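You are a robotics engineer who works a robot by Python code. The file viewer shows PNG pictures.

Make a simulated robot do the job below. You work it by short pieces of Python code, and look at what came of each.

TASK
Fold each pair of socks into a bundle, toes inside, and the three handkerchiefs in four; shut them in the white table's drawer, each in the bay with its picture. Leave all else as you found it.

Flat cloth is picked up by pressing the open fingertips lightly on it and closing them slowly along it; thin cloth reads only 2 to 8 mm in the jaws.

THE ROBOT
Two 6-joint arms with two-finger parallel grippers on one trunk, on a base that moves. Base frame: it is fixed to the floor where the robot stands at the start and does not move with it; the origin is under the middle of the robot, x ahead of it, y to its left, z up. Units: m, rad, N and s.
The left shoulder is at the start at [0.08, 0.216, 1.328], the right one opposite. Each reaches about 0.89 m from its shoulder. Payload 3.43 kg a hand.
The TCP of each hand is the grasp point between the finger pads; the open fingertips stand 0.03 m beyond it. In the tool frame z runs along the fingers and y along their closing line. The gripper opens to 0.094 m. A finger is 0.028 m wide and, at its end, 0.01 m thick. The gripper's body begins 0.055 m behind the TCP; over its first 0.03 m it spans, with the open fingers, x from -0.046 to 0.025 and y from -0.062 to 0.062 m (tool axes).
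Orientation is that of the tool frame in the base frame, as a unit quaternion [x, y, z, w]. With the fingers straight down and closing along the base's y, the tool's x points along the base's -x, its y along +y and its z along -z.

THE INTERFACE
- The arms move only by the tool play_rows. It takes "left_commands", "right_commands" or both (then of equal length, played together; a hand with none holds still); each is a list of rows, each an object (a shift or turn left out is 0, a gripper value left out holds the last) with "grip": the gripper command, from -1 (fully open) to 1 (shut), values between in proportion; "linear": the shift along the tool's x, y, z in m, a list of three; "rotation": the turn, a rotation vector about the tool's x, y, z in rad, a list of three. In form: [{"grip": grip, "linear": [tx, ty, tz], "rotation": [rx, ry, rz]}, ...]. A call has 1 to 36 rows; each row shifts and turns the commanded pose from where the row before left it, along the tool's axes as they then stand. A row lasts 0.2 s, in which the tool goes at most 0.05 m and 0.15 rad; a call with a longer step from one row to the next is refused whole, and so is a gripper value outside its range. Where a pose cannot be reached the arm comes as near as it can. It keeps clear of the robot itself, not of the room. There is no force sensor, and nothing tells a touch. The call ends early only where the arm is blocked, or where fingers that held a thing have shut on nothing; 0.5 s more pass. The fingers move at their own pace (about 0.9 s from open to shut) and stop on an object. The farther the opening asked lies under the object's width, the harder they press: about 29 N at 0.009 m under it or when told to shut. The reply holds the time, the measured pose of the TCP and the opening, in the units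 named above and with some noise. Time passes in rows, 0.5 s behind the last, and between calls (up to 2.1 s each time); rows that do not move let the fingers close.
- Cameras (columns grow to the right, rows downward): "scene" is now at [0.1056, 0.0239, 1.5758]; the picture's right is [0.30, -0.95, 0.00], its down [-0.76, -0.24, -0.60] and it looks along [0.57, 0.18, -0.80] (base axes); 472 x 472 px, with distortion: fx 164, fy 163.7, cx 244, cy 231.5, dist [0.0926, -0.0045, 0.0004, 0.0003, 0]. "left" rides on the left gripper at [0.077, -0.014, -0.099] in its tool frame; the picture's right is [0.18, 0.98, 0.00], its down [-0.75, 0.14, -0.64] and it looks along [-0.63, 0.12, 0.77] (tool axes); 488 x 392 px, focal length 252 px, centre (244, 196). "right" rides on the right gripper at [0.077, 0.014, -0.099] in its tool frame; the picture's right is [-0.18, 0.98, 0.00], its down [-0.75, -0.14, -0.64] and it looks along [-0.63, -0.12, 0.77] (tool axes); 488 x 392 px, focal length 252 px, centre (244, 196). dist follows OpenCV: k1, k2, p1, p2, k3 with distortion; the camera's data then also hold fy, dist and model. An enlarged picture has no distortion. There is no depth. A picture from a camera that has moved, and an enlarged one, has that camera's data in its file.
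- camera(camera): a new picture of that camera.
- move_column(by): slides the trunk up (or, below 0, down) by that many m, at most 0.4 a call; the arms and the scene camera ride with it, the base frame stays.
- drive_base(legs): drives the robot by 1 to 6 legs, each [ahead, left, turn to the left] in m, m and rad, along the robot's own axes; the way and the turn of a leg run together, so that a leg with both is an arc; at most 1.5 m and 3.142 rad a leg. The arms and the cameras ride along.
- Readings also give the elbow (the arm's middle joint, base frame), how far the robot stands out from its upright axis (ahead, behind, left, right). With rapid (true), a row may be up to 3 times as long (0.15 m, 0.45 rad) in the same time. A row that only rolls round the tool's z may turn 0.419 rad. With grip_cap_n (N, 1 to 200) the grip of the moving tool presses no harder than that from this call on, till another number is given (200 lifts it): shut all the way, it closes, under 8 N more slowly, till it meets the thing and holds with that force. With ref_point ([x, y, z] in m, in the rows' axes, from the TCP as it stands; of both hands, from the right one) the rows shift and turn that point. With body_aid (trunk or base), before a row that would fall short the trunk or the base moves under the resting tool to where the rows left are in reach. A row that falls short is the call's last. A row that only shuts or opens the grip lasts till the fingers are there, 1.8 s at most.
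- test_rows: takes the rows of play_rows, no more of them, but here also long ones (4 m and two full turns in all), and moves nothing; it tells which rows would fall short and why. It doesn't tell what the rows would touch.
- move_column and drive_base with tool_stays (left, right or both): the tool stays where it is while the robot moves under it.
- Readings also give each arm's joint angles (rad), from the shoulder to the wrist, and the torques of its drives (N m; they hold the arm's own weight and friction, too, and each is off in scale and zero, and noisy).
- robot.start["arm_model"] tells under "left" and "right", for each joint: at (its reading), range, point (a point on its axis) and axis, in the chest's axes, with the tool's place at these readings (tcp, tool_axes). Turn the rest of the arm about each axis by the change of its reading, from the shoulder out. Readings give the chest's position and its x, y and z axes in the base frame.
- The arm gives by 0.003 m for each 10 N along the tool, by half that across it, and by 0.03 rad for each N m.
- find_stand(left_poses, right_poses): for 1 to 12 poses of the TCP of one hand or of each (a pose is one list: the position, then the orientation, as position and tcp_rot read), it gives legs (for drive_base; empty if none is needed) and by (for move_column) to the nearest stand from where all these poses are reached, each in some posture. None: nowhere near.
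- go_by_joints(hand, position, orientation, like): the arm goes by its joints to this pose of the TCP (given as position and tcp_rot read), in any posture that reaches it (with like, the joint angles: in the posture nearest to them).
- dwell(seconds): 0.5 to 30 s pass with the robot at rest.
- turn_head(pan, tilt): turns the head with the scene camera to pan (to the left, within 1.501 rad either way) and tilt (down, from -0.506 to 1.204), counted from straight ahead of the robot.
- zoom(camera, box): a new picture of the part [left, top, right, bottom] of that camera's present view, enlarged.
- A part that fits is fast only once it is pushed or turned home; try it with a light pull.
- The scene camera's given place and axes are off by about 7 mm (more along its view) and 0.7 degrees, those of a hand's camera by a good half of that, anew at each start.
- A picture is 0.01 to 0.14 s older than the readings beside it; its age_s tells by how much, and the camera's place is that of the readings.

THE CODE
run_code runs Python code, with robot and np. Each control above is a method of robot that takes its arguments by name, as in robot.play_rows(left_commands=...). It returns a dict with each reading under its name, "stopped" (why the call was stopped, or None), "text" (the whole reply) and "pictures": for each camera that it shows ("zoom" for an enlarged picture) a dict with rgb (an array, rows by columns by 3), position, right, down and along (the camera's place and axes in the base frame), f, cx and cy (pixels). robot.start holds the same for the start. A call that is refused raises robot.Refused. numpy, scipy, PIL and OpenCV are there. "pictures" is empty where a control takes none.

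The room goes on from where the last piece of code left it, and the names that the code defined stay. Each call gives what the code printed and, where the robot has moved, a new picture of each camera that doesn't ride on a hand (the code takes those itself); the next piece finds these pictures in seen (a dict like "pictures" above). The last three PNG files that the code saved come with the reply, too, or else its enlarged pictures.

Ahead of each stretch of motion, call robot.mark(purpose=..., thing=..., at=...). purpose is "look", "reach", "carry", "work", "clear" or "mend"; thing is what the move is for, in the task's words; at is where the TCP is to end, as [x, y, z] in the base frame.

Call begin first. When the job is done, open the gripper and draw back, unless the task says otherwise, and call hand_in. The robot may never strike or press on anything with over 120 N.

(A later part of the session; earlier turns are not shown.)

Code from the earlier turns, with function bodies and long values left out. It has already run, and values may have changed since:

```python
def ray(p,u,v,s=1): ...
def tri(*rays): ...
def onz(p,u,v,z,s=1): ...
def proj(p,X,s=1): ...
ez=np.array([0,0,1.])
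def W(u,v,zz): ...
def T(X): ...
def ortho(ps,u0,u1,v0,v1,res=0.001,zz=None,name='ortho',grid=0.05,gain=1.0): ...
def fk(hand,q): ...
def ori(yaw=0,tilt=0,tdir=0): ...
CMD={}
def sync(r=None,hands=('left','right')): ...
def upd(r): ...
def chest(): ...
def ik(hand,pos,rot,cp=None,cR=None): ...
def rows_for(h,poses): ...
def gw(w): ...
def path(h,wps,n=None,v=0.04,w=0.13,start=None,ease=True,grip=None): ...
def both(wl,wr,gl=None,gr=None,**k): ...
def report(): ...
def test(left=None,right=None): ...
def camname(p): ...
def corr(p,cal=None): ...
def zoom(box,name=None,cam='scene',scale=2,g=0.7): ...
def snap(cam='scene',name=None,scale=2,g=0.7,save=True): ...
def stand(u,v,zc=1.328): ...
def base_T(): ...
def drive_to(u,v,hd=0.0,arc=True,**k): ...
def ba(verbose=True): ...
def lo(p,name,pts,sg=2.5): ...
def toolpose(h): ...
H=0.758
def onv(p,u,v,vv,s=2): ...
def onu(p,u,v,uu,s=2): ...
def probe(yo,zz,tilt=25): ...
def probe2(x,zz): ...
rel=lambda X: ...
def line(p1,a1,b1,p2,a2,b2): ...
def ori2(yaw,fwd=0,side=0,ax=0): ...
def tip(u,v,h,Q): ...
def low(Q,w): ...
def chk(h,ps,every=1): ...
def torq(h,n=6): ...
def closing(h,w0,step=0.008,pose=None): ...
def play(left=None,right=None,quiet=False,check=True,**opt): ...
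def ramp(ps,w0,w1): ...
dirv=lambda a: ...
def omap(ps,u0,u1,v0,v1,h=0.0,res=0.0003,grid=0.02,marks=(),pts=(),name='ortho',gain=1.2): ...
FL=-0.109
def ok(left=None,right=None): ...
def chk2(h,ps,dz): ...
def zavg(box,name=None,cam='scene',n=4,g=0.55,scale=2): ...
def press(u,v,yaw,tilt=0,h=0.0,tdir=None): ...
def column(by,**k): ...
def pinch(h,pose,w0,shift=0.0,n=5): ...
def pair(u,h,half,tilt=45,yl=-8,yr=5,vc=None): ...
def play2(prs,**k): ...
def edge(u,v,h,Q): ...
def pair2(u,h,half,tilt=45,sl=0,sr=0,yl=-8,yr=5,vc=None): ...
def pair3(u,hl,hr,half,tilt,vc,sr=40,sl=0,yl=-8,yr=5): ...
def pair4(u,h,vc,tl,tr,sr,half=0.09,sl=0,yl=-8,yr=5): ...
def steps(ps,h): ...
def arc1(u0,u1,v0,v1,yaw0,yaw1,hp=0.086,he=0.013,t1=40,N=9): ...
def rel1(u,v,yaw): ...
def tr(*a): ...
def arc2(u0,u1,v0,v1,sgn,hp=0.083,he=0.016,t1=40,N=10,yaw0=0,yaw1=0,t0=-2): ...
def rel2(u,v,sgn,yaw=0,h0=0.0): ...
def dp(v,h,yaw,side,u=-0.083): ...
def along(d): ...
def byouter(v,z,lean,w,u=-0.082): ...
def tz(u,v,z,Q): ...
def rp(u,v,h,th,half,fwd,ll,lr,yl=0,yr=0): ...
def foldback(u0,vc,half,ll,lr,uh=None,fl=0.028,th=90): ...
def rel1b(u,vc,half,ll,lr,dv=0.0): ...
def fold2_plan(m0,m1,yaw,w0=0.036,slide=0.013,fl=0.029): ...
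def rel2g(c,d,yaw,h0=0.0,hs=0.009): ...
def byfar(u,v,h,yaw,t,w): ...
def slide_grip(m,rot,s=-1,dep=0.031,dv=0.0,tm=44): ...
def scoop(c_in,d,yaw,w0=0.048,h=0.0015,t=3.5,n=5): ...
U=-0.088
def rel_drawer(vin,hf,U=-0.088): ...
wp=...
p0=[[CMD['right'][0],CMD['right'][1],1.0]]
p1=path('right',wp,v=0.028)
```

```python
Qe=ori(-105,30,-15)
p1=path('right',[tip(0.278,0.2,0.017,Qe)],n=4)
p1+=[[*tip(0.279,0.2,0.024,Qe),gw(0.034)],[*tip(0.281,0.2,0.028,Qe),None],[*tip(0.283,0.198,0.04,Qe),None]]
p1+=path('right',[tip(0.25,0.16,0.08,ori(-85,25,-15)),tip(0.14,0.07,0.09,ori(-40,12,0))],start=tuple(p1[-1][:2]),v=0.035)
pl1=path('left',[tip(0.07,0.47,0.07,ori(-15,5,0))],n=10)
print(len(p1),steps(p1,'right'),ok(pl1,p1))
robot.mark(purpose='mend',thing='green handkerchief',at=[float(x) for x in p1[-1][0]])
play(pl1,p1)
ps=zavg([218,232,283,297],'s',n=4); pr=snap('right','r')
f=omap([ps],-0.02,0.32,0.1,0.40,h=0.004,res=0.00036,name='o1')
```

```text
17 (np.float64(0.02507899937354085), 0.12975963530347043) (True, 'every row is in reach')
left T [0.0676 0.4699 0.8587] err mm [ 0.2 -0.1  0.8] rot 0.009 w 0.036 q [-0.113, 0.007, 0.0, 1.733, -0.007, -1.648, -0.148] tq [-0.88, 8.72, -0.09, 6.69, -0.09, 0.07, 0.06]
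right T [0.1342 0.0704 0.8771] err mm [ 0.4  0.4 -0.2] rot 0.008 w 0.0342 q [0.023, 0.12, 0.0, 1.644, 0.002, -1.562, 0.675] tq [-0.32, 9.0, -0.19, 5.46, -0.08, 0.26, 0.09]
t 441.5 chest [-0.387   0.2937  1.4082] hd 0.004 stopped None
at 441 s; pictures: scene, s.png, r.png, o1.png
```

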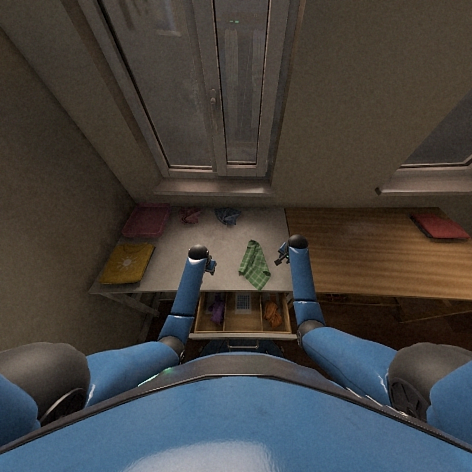

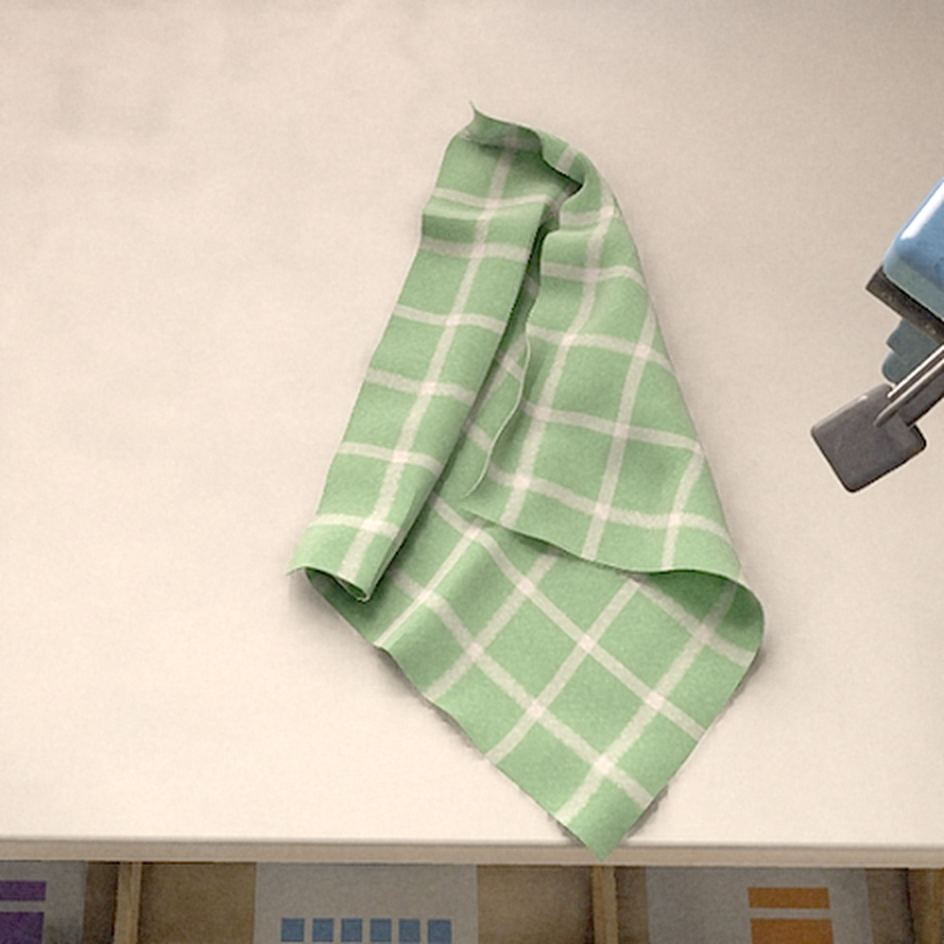

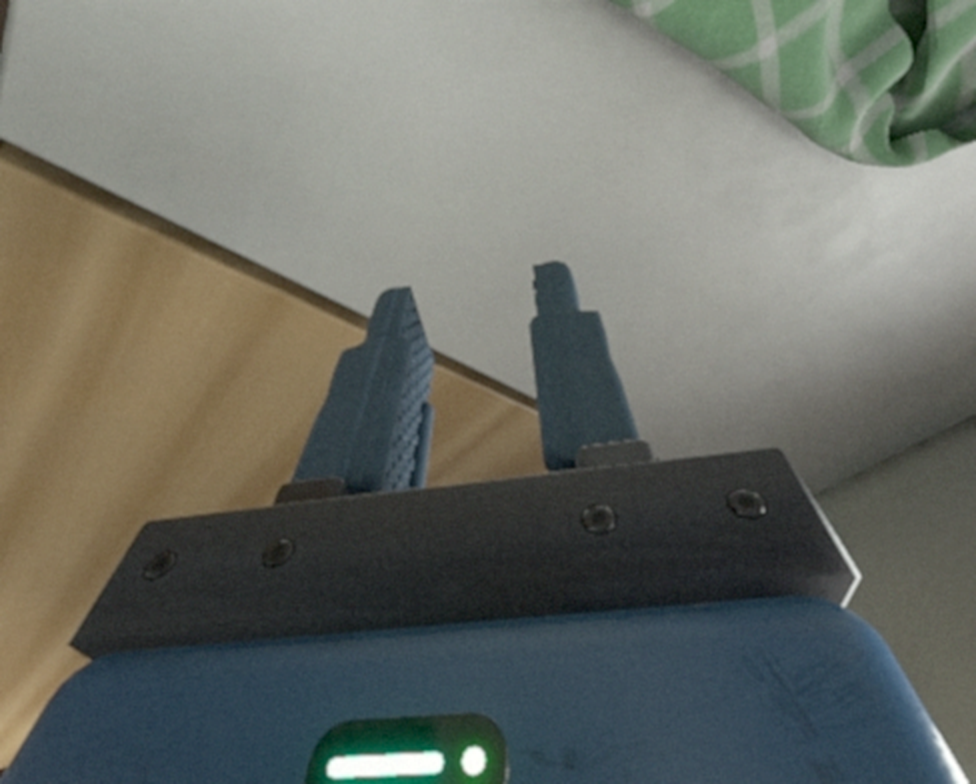

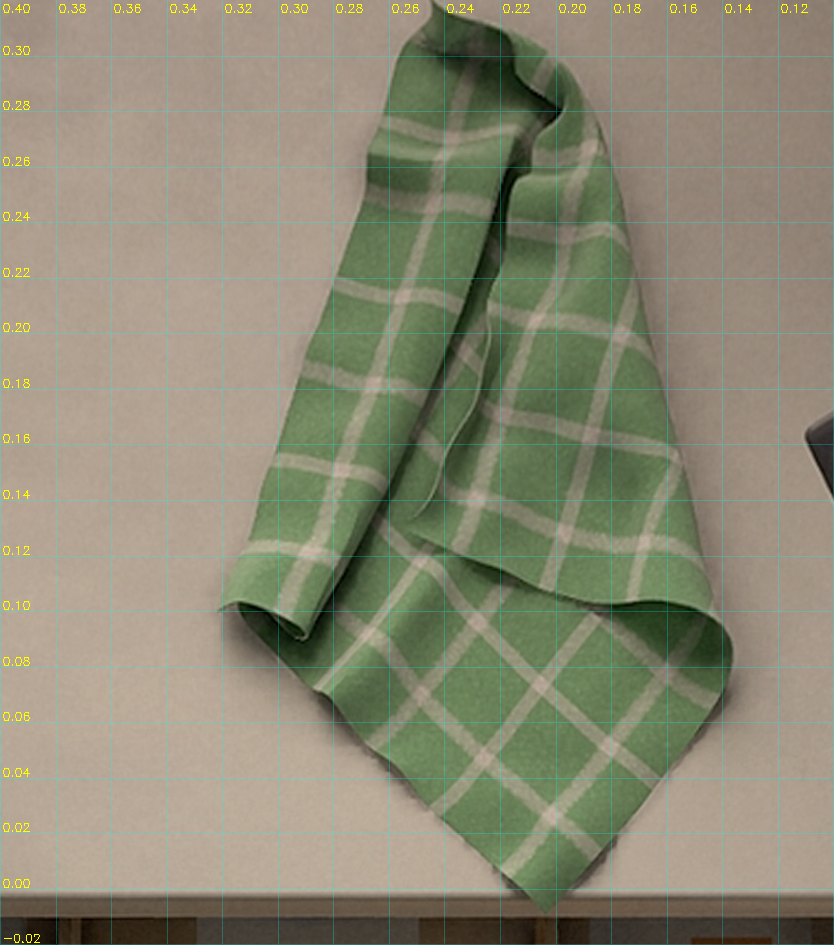

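```python
sync()
Qr=ori(-15,12,90); Ql=ori(-17,3,-107)
pin=tip(0.035,0.2,0.004,Qr)
b=path('right',[tip(0.05,0.175,0.05,Qr),tip(0.035,0.2,0.02,Qr),tip(0.035,0.2,0.008,Qr)],v=0.03,grip=gw(0.014))
a=path('left',[tip(0.12,0.33,0.055,Ql),tip(0.122,0.299,0.025,Ql),tip(0.122,0.299,0.011,Ql)],n=len(b),grip=gw(0.004))
b+=[[*pin,None]]*2; a+=[[*tip(0.122,0.299,0.006,Ql),None],[*tip(0.122,0.299,0.0035,Ql),None]]
a+=path('left',[tip(0.146,0.34,0.0025,Ql)],n=5,start=tuple(a[-1][:2])); b+=[[*pin,None]]*5
a+=[[*tip(0.146,0.34,0.012,Ql),None]]; b+=[[*tip(0.035,0.2,0.014,Qr),None]]
a+=path('left',[tip(0.135,0.35,0.045,ori(-20))],n=3,start=tuple(a[-1][:2]),grip=gw(0.034))
b+=path('right',[tip(0.07,0.185,0.06,ori(-18,14,30))],n=3,start=tuple(b[-1][:2]),grip=gw(0.034))
print(len(a),steps(a,'left'),steps(b,'right'),ok(a,b))
robot.mark(purpose='mend',thing='green handkerchief',at=[float(x) for x in a[-5][0]])
play(a,b)
ps=zavg([208,228,278,297],'s',n=3); pl=snap('left','l'); pr=snap('right','r')
```

```text
19 (np.float64(0.03364280157230579), 0.03702190957547358) (np.float64(0.029356302929337368), 0.11472209124205414) (True, 'every row is in reach')
left T [0.1331 0.3502 0.8326] err mm [-1.9  0.2 -0.4] rot 0.009 w 0.034 q [-0.351, 0.33, 0.0, 1.234, 0.002, -1.566, -0.012] tq [-0.97, 15.3, -0.03, 6.28, -0.07, 0.03, 0.05]
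right T [0.0639 0.1811 0.8473] err mm [ 0.2 -0.2  0.2] rot 0.008 w 0.034 q [-0.227, -0.058, 0.0, 1.751, 0.075, -1.456, 0.552] tq [-0.14, 6.17, -0.12, 5.48, 0.03, 0.49, 0.04]
t 445.7 chest [-0.3868  0.2937  1.4082] hd 0.004 stopped None
at 446 s; pictures: scene, s.png, l.png, r.png
```

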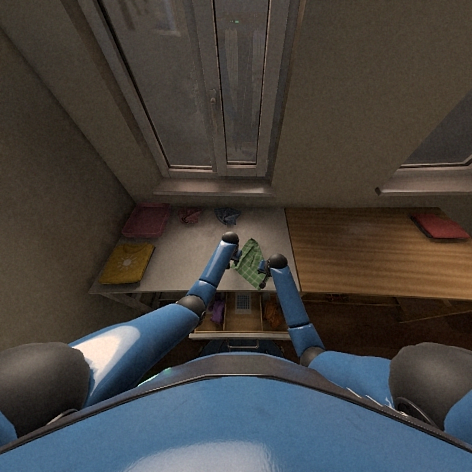

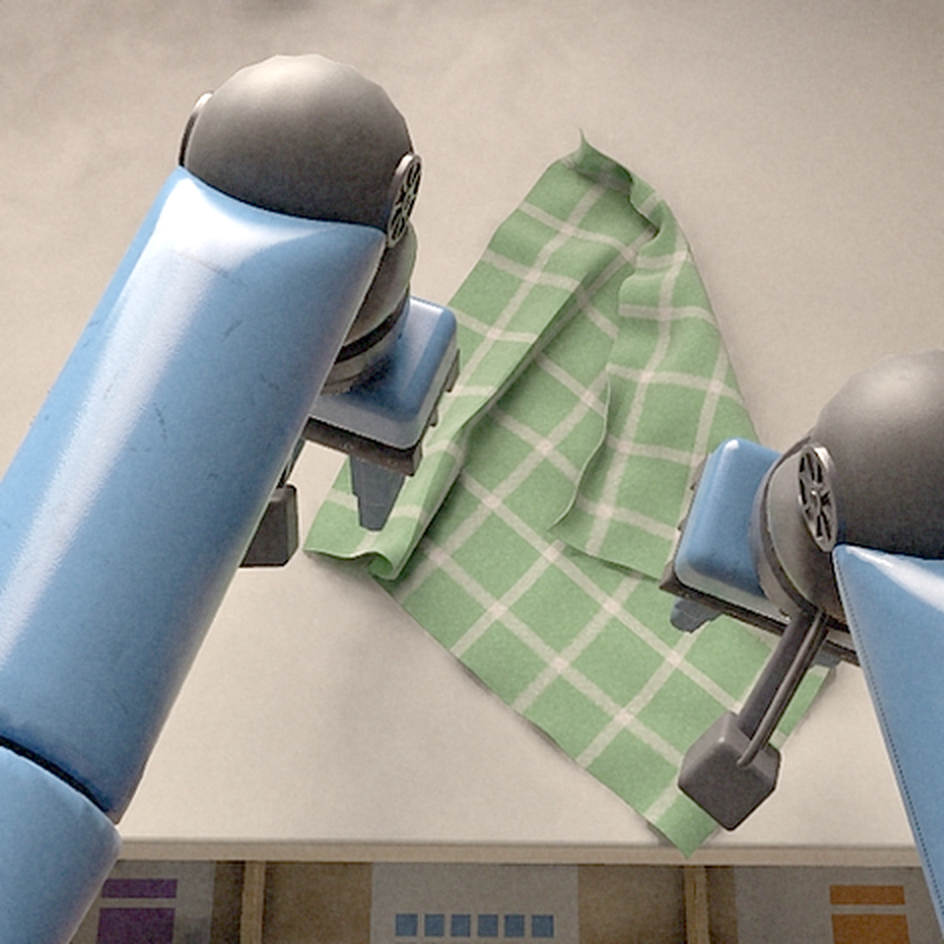

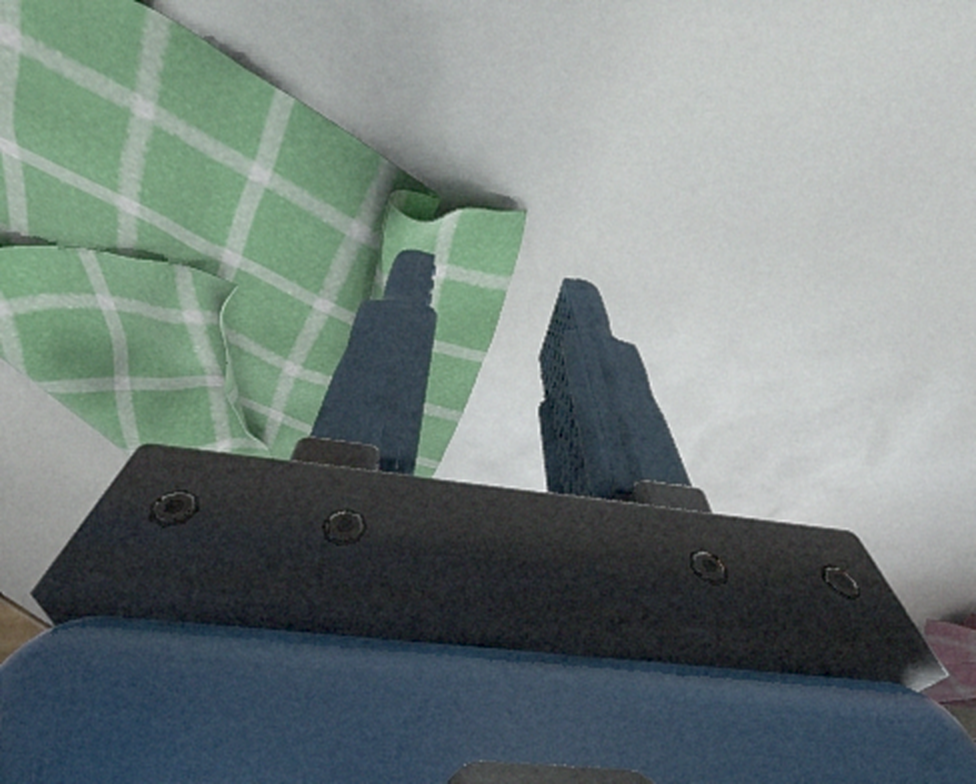

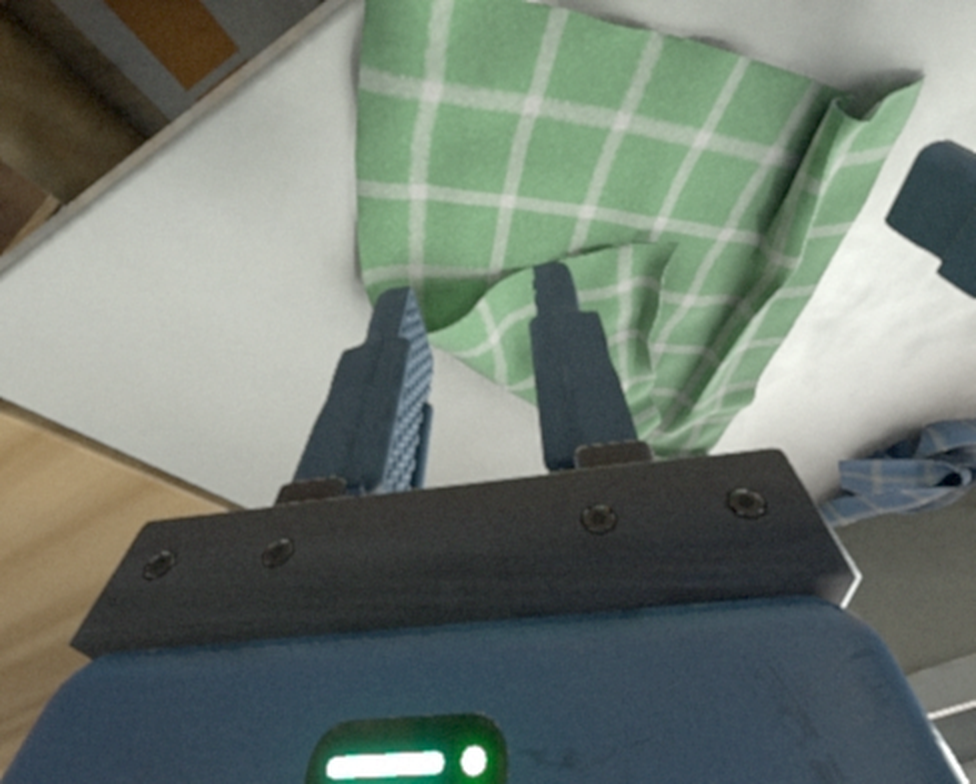

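```python
for nm,xy in dict(c4=(305,549),e1=(345,462),e2=(449,300),e3=(521,203),e4=(556,160),c1=(582,130),Z=(372,575)).items(): print(nm,T(onz(ps,*xy,H+0.004,2))[:2].round(3))
robot.mark(purpose='reach',thing='green handkerchief',at=[float(x) for x in press(0.275,0.245,-33,20,0.0)[0]])
column(-0.08,tool_stays='both'); sync()
b=path('right',[press(0.2,0.22,-28,18,0.07),press(0.262,0.248,-33,20,0.05)],v=0.035)
a=path('left',[tip(0.135,0.345,0.028,ori(-26))],n=4)
chk('right',b[-1:]); print(ok(a,b))
play(a,b)
pl=snap('left','l'); pr=snap('right','r')
f=omap([pr],0.22,0.36,0.17,0.33,h=0.003,res=0.00025,name='o1')
```

```text
c4 [0.12  0.363]
e1 [0.161 0.347]
e2 [0.243 0.303]
e3 [0.296 0.27 ]
e4 [0.321 0.253]
c1 [0.338 0.24 ]
Z [0.109 0.334]
left T [0.1338 0.35   0.8333] err mm [-1.2 -0.   0.3] rot 0.009 w 0.034 q [-0.351, 0.332, 0.0, 1.485, 0.002, -1.819, -0.01] tq [-1.1, 14.45, -0.06, 6.25, -0.07, 0.06, 0.08]
right T [0.0644 0.1811 0.8472] err mm [ 0.7 -0.3  0.1] rot 0.008 w 0.034 q [-0.227, -0.028, 0.0, 1.972, 0.075, -1.709, 0.569] tq [-0.14, 6.72, -0.26, 5.27, 0.11, 0.52, 0.0]
t 447.6 chest [-0.3868  0.2937  1.3277] hd 0.004 stopped None
0 [0.264 0.246 0.841] [-0.38  0.59  1.06  0.29 -1.44 -0.97] 0.625 el [-0.09  0.17  1.05]
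(False, 'right hand would fall short: row 7, 8 (row 7: the arm would meet the other arm; short by 0.03 m and 0.035 rad; another posture of the arm reaches the last pose; with body_aid the robot looks for a place from which the rows are in ')
8 right hand would fall short: row 7, 8 (row 7: the arm would meet the other arm; short by 0.03 m and 0.035 rad; another posture of the arm reaches the last pose; with body_aid the robot looks for a place from which the rows are in reach)
Traceback (most recent call last):
  File "code169", line 7, in <module>
    play(a,b)
    ~~~~^^^^^
  File "code38", line 10, in play
    if 'every row' not in t['text']: print(n,t['text']); raise RuntimeError('not in reach; nothing moved')
                                                         ^^^^^^^^^^^^^^^^^^^^^^^^^^^^^^^^^^^^^^^^^^^^^^^^^
RuntimeError: not in reach; nothing moved
at 448 s; pictures: scene
```

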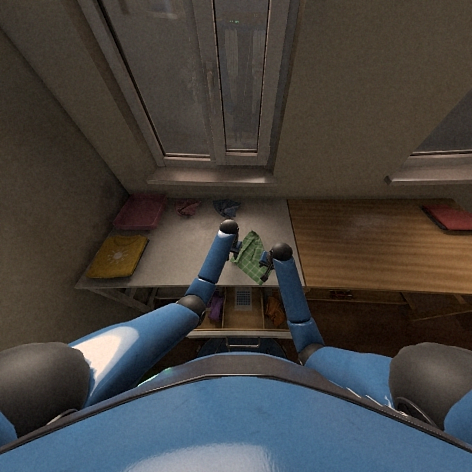

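```python
PL=press(0.1235,0.3495,-24,14,0.0005)
a=path('left',[press(0.1235,0.3495,-24,14,0.02),press(0.1235,0.3495,-24,14,0.005)],v=0.02,grip=gw(0.031))+[[*PL,None]]+pinch('left',PL,0.031,0,3)
robot.mark(purpose='reach',thing='green handkerchief',at=[float(x) for x in PL[0]])
r=play(a)
pl=snap('left','l')
if r['left_width']>0.001:
    a=path('left',[press(0.10,0.358,-26,15,0.01),press(0.05,0.378,-30,16,0.012)],n=8)
    b=path('right',[press(0.16,0.2,-25,12,0.07),press(0.21,0.262,-32,10,0.05)],n=9)
    print(ok(a,b))
    robot.mark(purpose='work',thing='green handkerchief',at=[float(x) for x in a[-1][0]])
    play(a,b)
    pr=snap('right','r')
    f=omap([pr],0.15,0.30,0.18,0.36,h=0.003,res=0.00025,name='o1')
```

```text
left T [0.13   0.3457 0.7942] err mm [ 0.7 -1.2  3.2] rot 0.005 w 0.0018 q [-0.354, 0.171, 0.0, 1.564, 0.019, -1.487, -0.072] tq [-0.44, 8.01, -0.07, 4.11, -0.38, 0.02, 0.04]
right T [0.0636 0.181  0.8472] err mm [-0.9 -0.   0. ] rot 0.003 w 0.034 q [-0.227, -0.028, 0.0, 1.972, 0.075, -1.707, 0.569] tq [-0.28, 6.42, -0.09, 5.58, 0.07, 0.38, 0.03]
t 457.1 chest [-0.3879  0.2935  1.3277] hd 0.004 stopped None
(True, 'every row is in reach')
left T [0.055  0.3747 0.8021] err mm [ 0.5 -0.7 -0.6] rot 0.004 w 0.0018 q [-0.332, -0.063, 0.0, 1.862, 0.052, -1.527, -0.187] tq [-0.73, 8.04, -0.12, 6.64, 0.01, 0.27, 0.04]
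right T [0.2162 0.2581 0.8401] err mm [-1.1  0.6  0.1] rot 0.009 w 0.034 q [-0.382, 0.517, 0.0, 1.204, -0.147, -1.62, 0.923] tq [0.21, 14.56, -0.11, 5.81, -0.14, 0.35, -0.01]
t 459.4 chest [-0.3867  0.2938  1.3277] hd 0.004 stopped None
at 459 s; pictures: scene, l.png, r.png, o1.png
```

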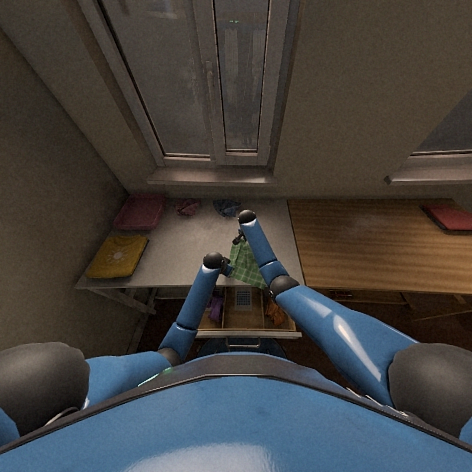

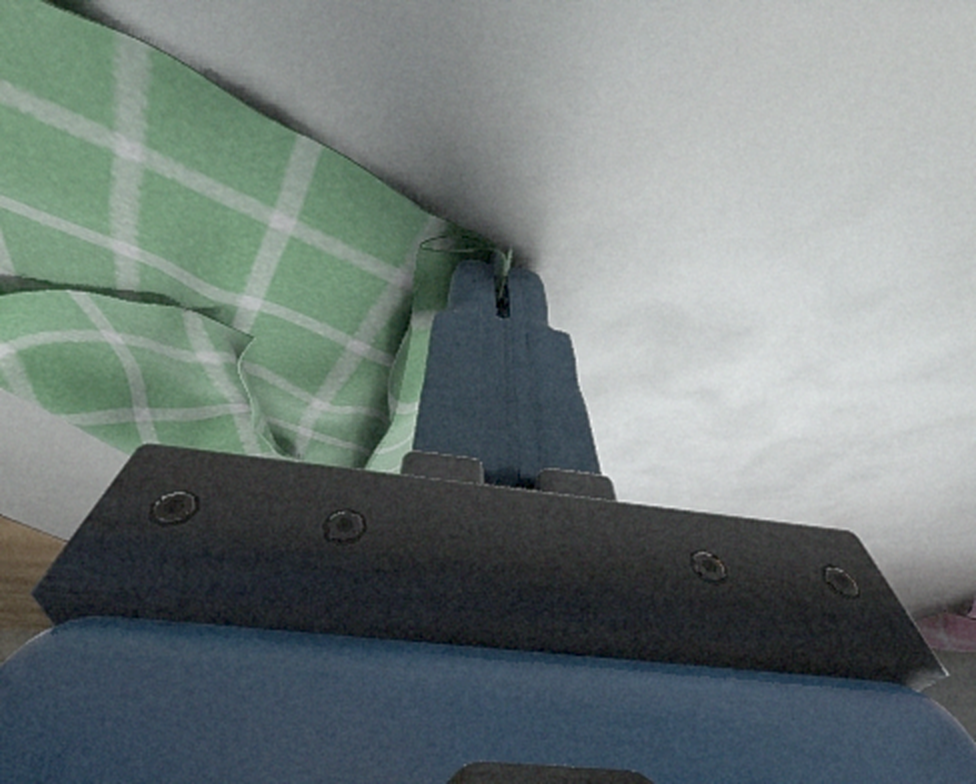

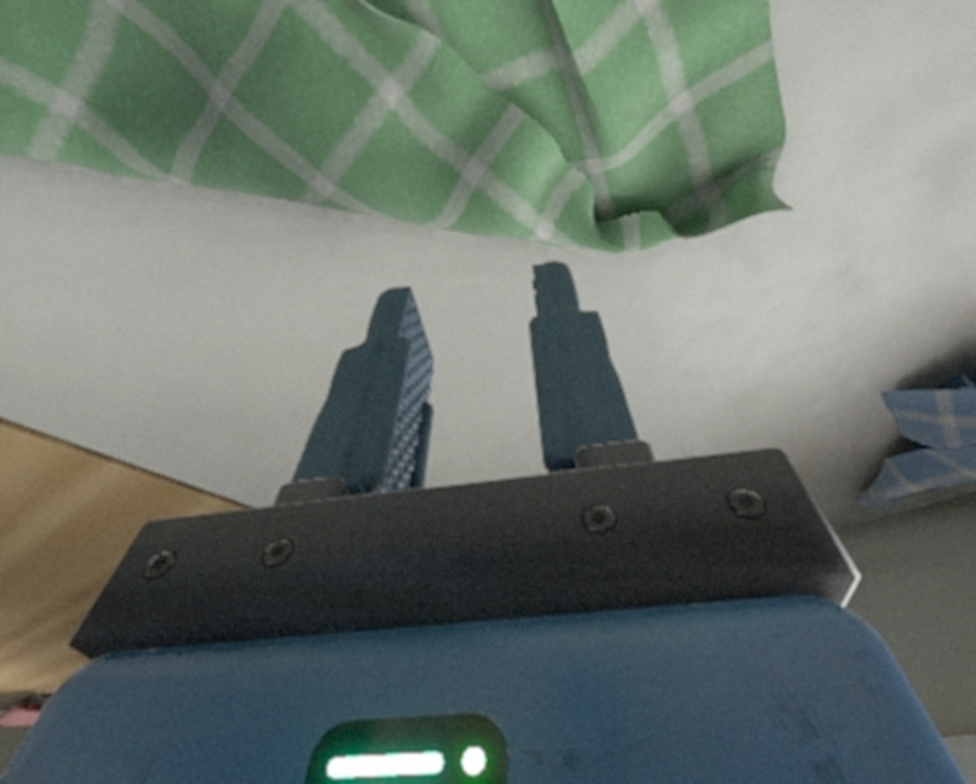

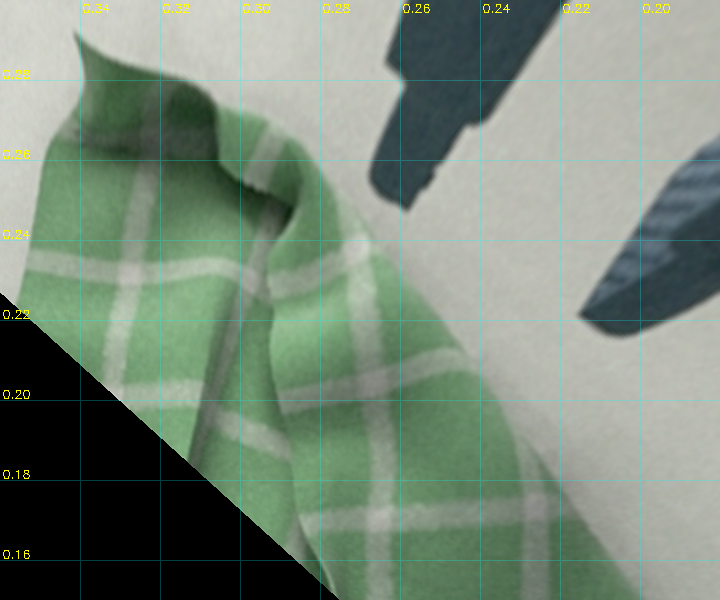

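```python
PR=press(0.250,0.3385,-11,17,0.0005)
wr=[press(0.215,0.32,-15,13,0.04),press(0.225,0.343,-11,15,0.018),press(0.229,0.3425,-11,15,0.006),press(0.250,0.3385,-11,17,0.005)]
b=path('right',wr,v=0.022,grip=gw(0.032))+[[*PR,None]]*2+pinch('right',PR,0.032,0,3)
a=path('left',[press(0.04,0.382,-24,20,0.012)],n=3)
chk('right',b[-1:]); print(ok(a,b),ok(None,b))
```

```text
0 [0.255 0.338 0.791] [-0.49  0.7   0.71  0.2  -1.18 -0.74] 0.664 el [-0.07  0.2   1.07]
(True, 'every row is in reach') (True, 'every row is in reach')
at 459 s; pictures: scene
```

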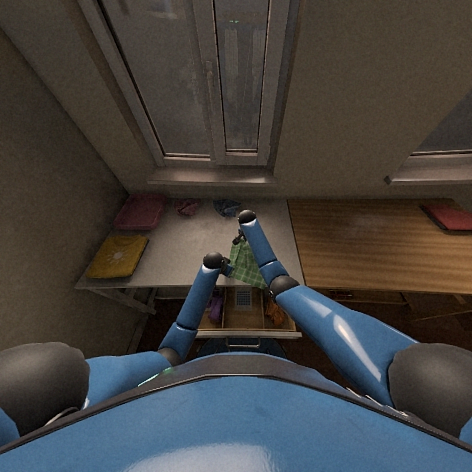

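```python
robot.mark(purpose='reach',thing='green handkerchief',at=[float(x) for x in PR[0]])
play(None,b)
pr=snap('right','r'); pl=snap('left','l')
def rq(u,v,h,th,half,fwd,ll=-15,lr=-12): return rp(u,v,h,th,half,fwd,ll,lr,-180,-180)
prs=[rq(0.162,0.35,0.04,166,0.103,0,-16,-16),rq(0.16,0.33,0.09,140,0.104,4,-15,-15),rq(0.15,0.305,0.135,112,0.105,14,-14,-12),rq(0.13,0.29,0.165,90,0.105,24,-13,-9)]
a,b=both([p[0] for p in prs],[p[1] for p in prs],v=0.026); print(len(a),ok(a,b))
chk('left',[p[0] for p in prs]); chk('right',[p[1] for p in prs])
```

```text
left T [0.0545 0.3747 0.8024] err mm [-0.  -0.7 -0.3] rot 0.004 w 0.0018 q [-0.332, -0.063, 0.0, 1.861, 0.052, -1.527, -0.187] tq [-0.85, 7.59, -0.09, 6.87, 0.02, 0.25, 0.03]
right T [0.2549 0.3388 0.7936] err mm [0.3 1.2 2.3] rot 0.006 w 0.002 q [-0.492, 0.703, 0.0, 0.712, -0.204, -1.185, 0.738] tq [-0.51, 13.98, -0.21, 3.56, 0.06, 0.24, 0.06]
t 465.7 chest [-0.3878  0.2937  1.3277] hd 0.004 stopped None
14 (True, 'every row is in reach')
0 [0.054 0.377 0.827] [-0.37 -0.06  1.93 -0.03 -1.6   0.12] 0.449 el [-0.29  0.5   0.96]
1 [0.073 0.4   0.877] [-0.26  0.01  2.02  0.05 -1.77 -0.44] 0.427 el [-0.27  0.5   0.97]
2 [0.101 0.406 0.921] [-0.22  0.09  2.06  0.07 -1.82 -0.97] 0.414 el [-0.24  0.49  0.97]
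3 [0.118 0.402 0.95 ] [-0.18  0.1   2.11  0.16 -1.76 -1.38] 0.402 el [-0.24  0.5   0.97]
0 [0.254 0.327 0.827] [-0.47  0.67  0.89  0.19 -1.35 -0.75] 0.646 el [-0.08  0.19  1.07]
1 [0.232 0.267 0.877] [-0.4   0.53  1.28  0.2  -1.63 -1.08] 0.591 el [-0.11  0.16  1.03]
2 [0.18  0.211 0.921] [-0.34  0.34  1.72  0.21 -1.81 -1.48] 0.5 el [-0.16  0.13  1.  ]
3 [0.118 0.19  0.95 ] [-0.39  0.16  2.05  0.32 -1.86 -1.86] 0.418 el [-0.22  0.11  0.98]
at 466 s; pictures: scene, r.png, l.png
```

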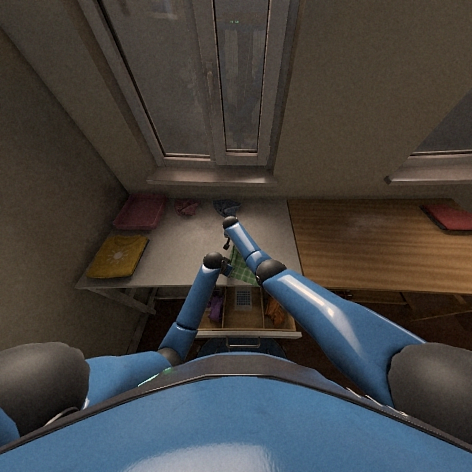

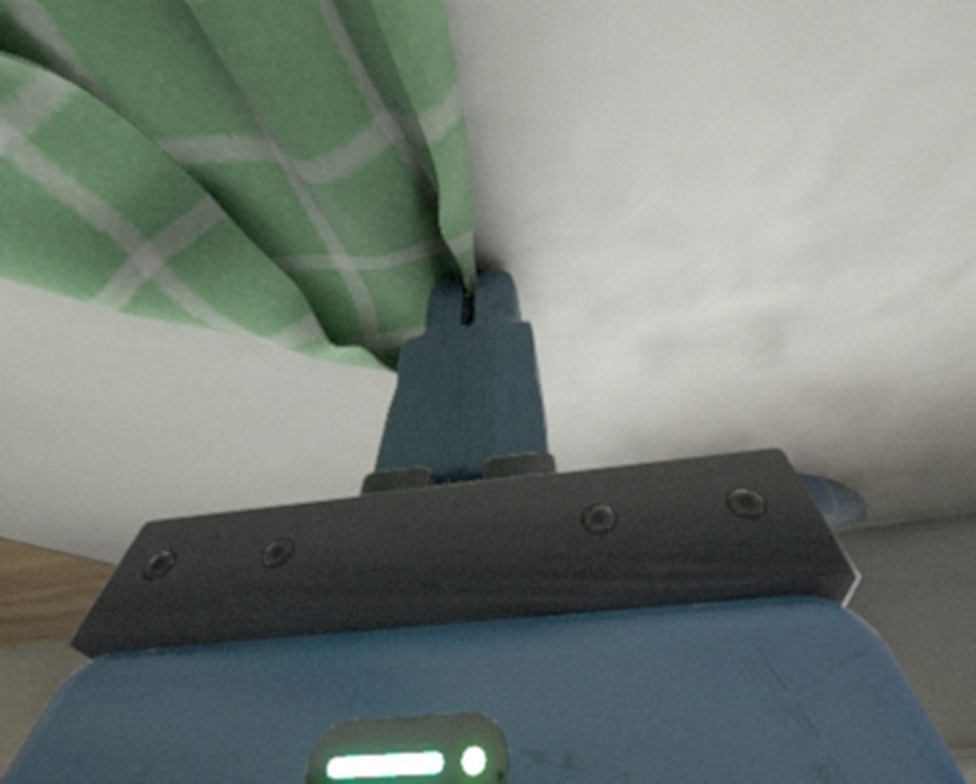

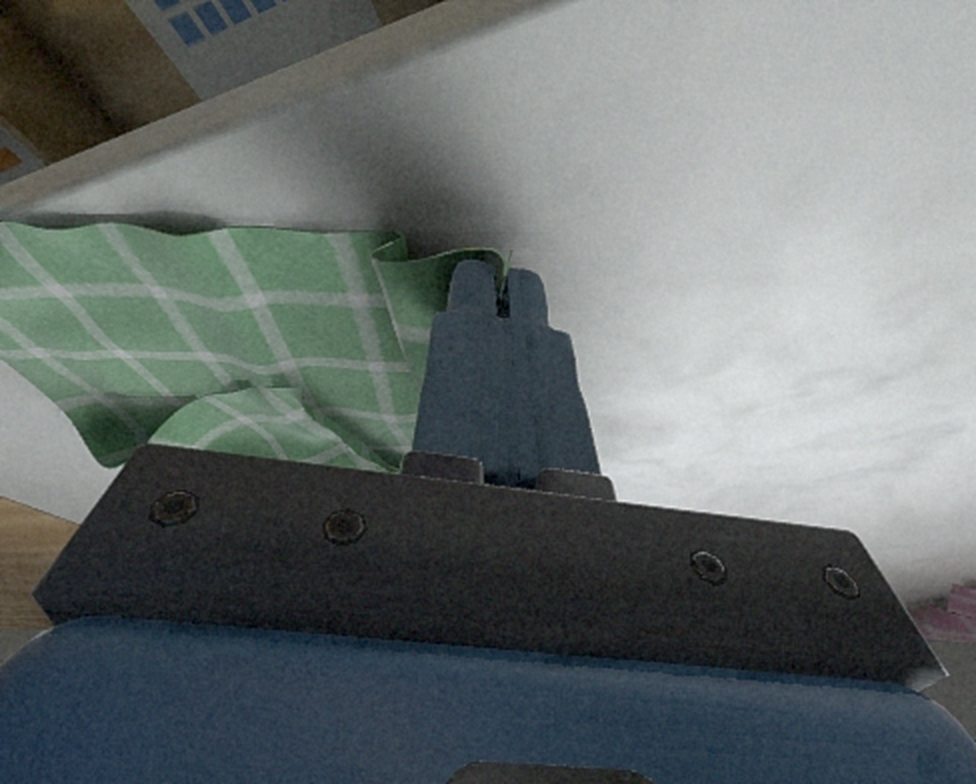

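```python
robot.mark(purpose='work',thing='green handkerchief',at=[float(x) for x in prs[-1][0][0]+0.08*ez])
play(a,b,quiet=True)
column(0.085)
ps=zavg([205,220,290,290],'s',n=2); pl=snap('left','l'); pr=snap('right','r')
```

```text
left T [0.1183 0.4014 1.0336] err mm [ 0.1 -0.3 -1.1] rot 0.001 w 0.0018 q [-0.183, 0.103, 0.0, 2.108, 0.154, -1.759, -1.377] tq [-0.62, 10.66, -0.1, 6.13, -0.04, 0.39, 0.04]
right T [0.1168 0.1905 1.0344] err mm [-1.2  0.8 -0.7] rot 0.007 w 0.002 q [-0.396, 0.152, 0.0, 2.056, -0.321, -1.857, 1.855] tq [-0.24, 9.18, 0.02, 5.15, -0.55, 0.46, 0.16]
t 470.6 chest [-0.3871  0.2937  1.4127] hd 0.004 stopped None
at 472 s; pictures: scene, s.png, l.png, r.png
```

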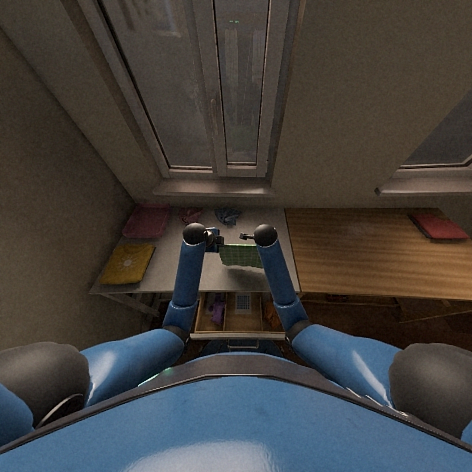

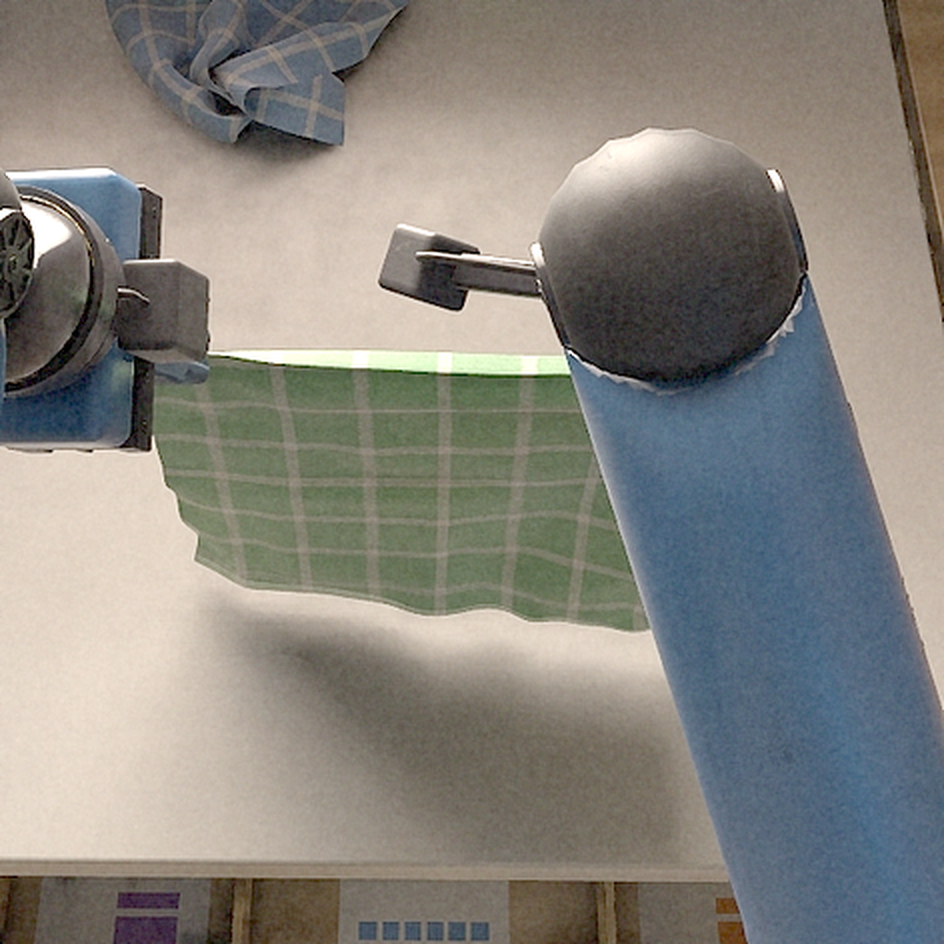

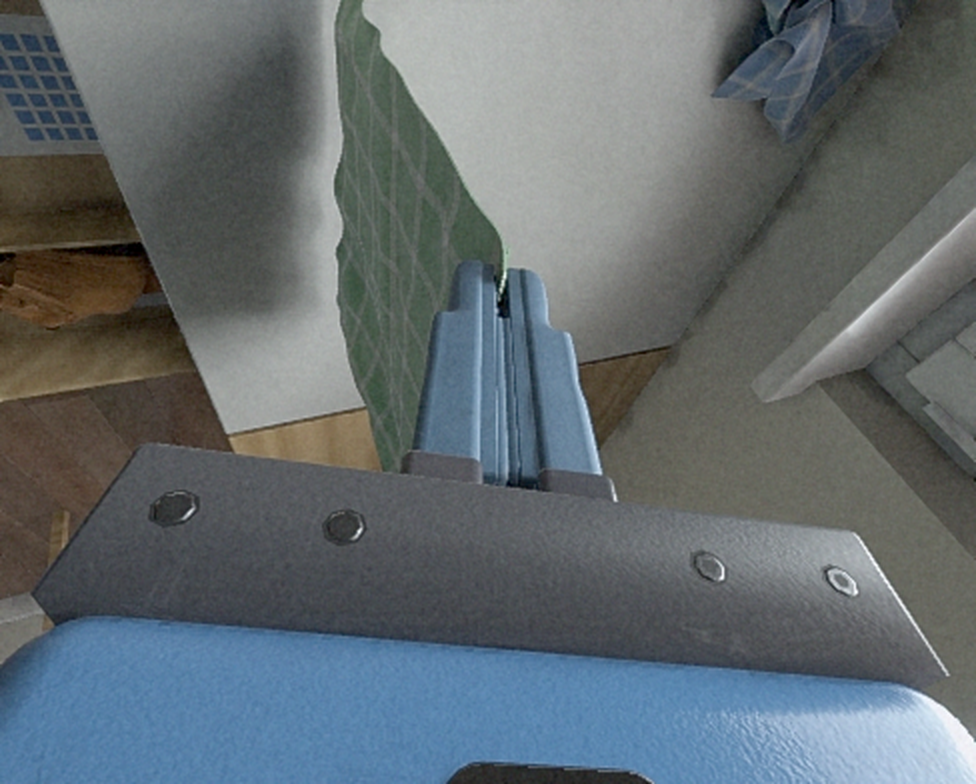

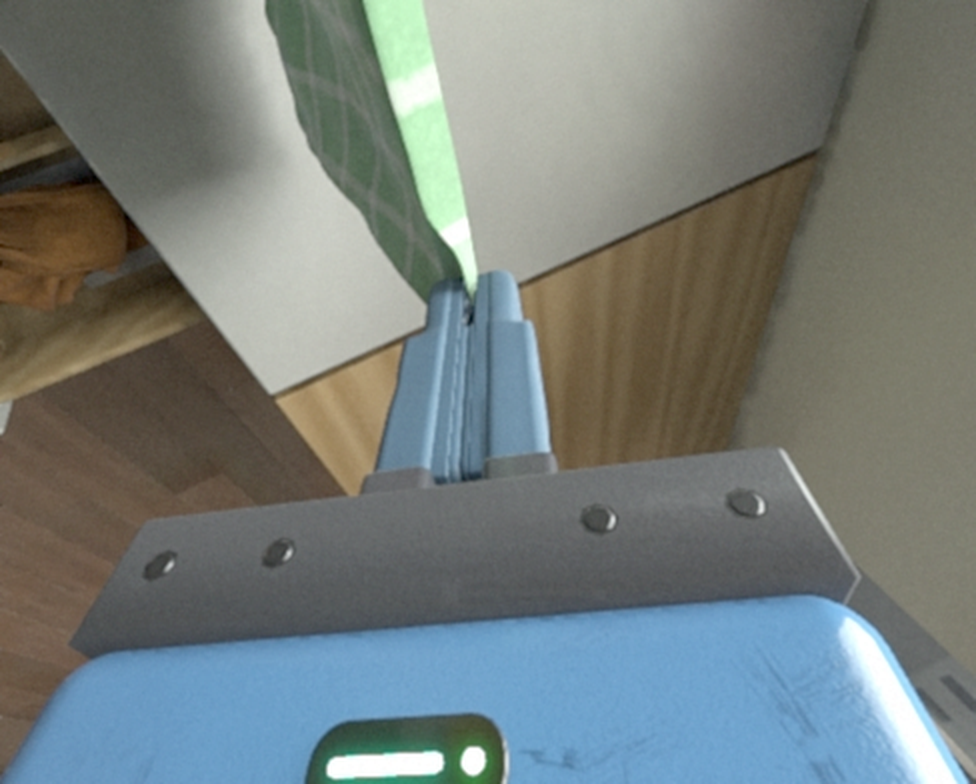

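```python
def comb_keys(uend=0.24): return [(0.0,0.247,31),(-0.048,0.215,31),(-0.045,0.188,28),(0.0,0.183,25),(0.06,0.165,21),(0.125,0.125,16),(0.175,0.098,14),(uend,0.09,13)]
prs=[rq(u,0.29,h,90,0.105,fw,-13,-8) for u,h,fw in comb_keys()]
a,b=both([p[0] for p in prs],[p[1] for p in prs],v=0.026); print(len(a),ok(a,b))
robot.mark(purpose='work',thing='green handkerchief',at=[float(x) for x in prs[-1][0][0]])
play(a,b)
ps=zavg([205,225,290,295],'s',n=2); pr=snap('right','r'); pl=snap('left','l')
```

```text
22 (True, 'every row is in reach')
left T [0.2338 0.4018 0.8767] err mm [0.4 0.1 0.2] rot 0.005 w 0.0018 q [-0.129, 0.419, 0.0, 1.187, 0.199, -1.353, -1.489] tq [-0.73, 16.84, -0.05, 6.4, -0.06, 0.13, 0.09]
right T [0.232  0.1899 0.8775] err mm [-1.3  0.7  0.6] rot 0.005 w 0.002 q [-0.274, 0.457, 0.0, 1.138, -0.202, -1.415, 1.876] tq [0.07, 14.62, 0.06, 5.68, -0.52, 0.4, 0.11]
t 477.2 chest [-0.3877  0.2938  1.4128] hd 0.004 stopped None
at 477 s; pictures: scene, s.png, r.png, l.png
```

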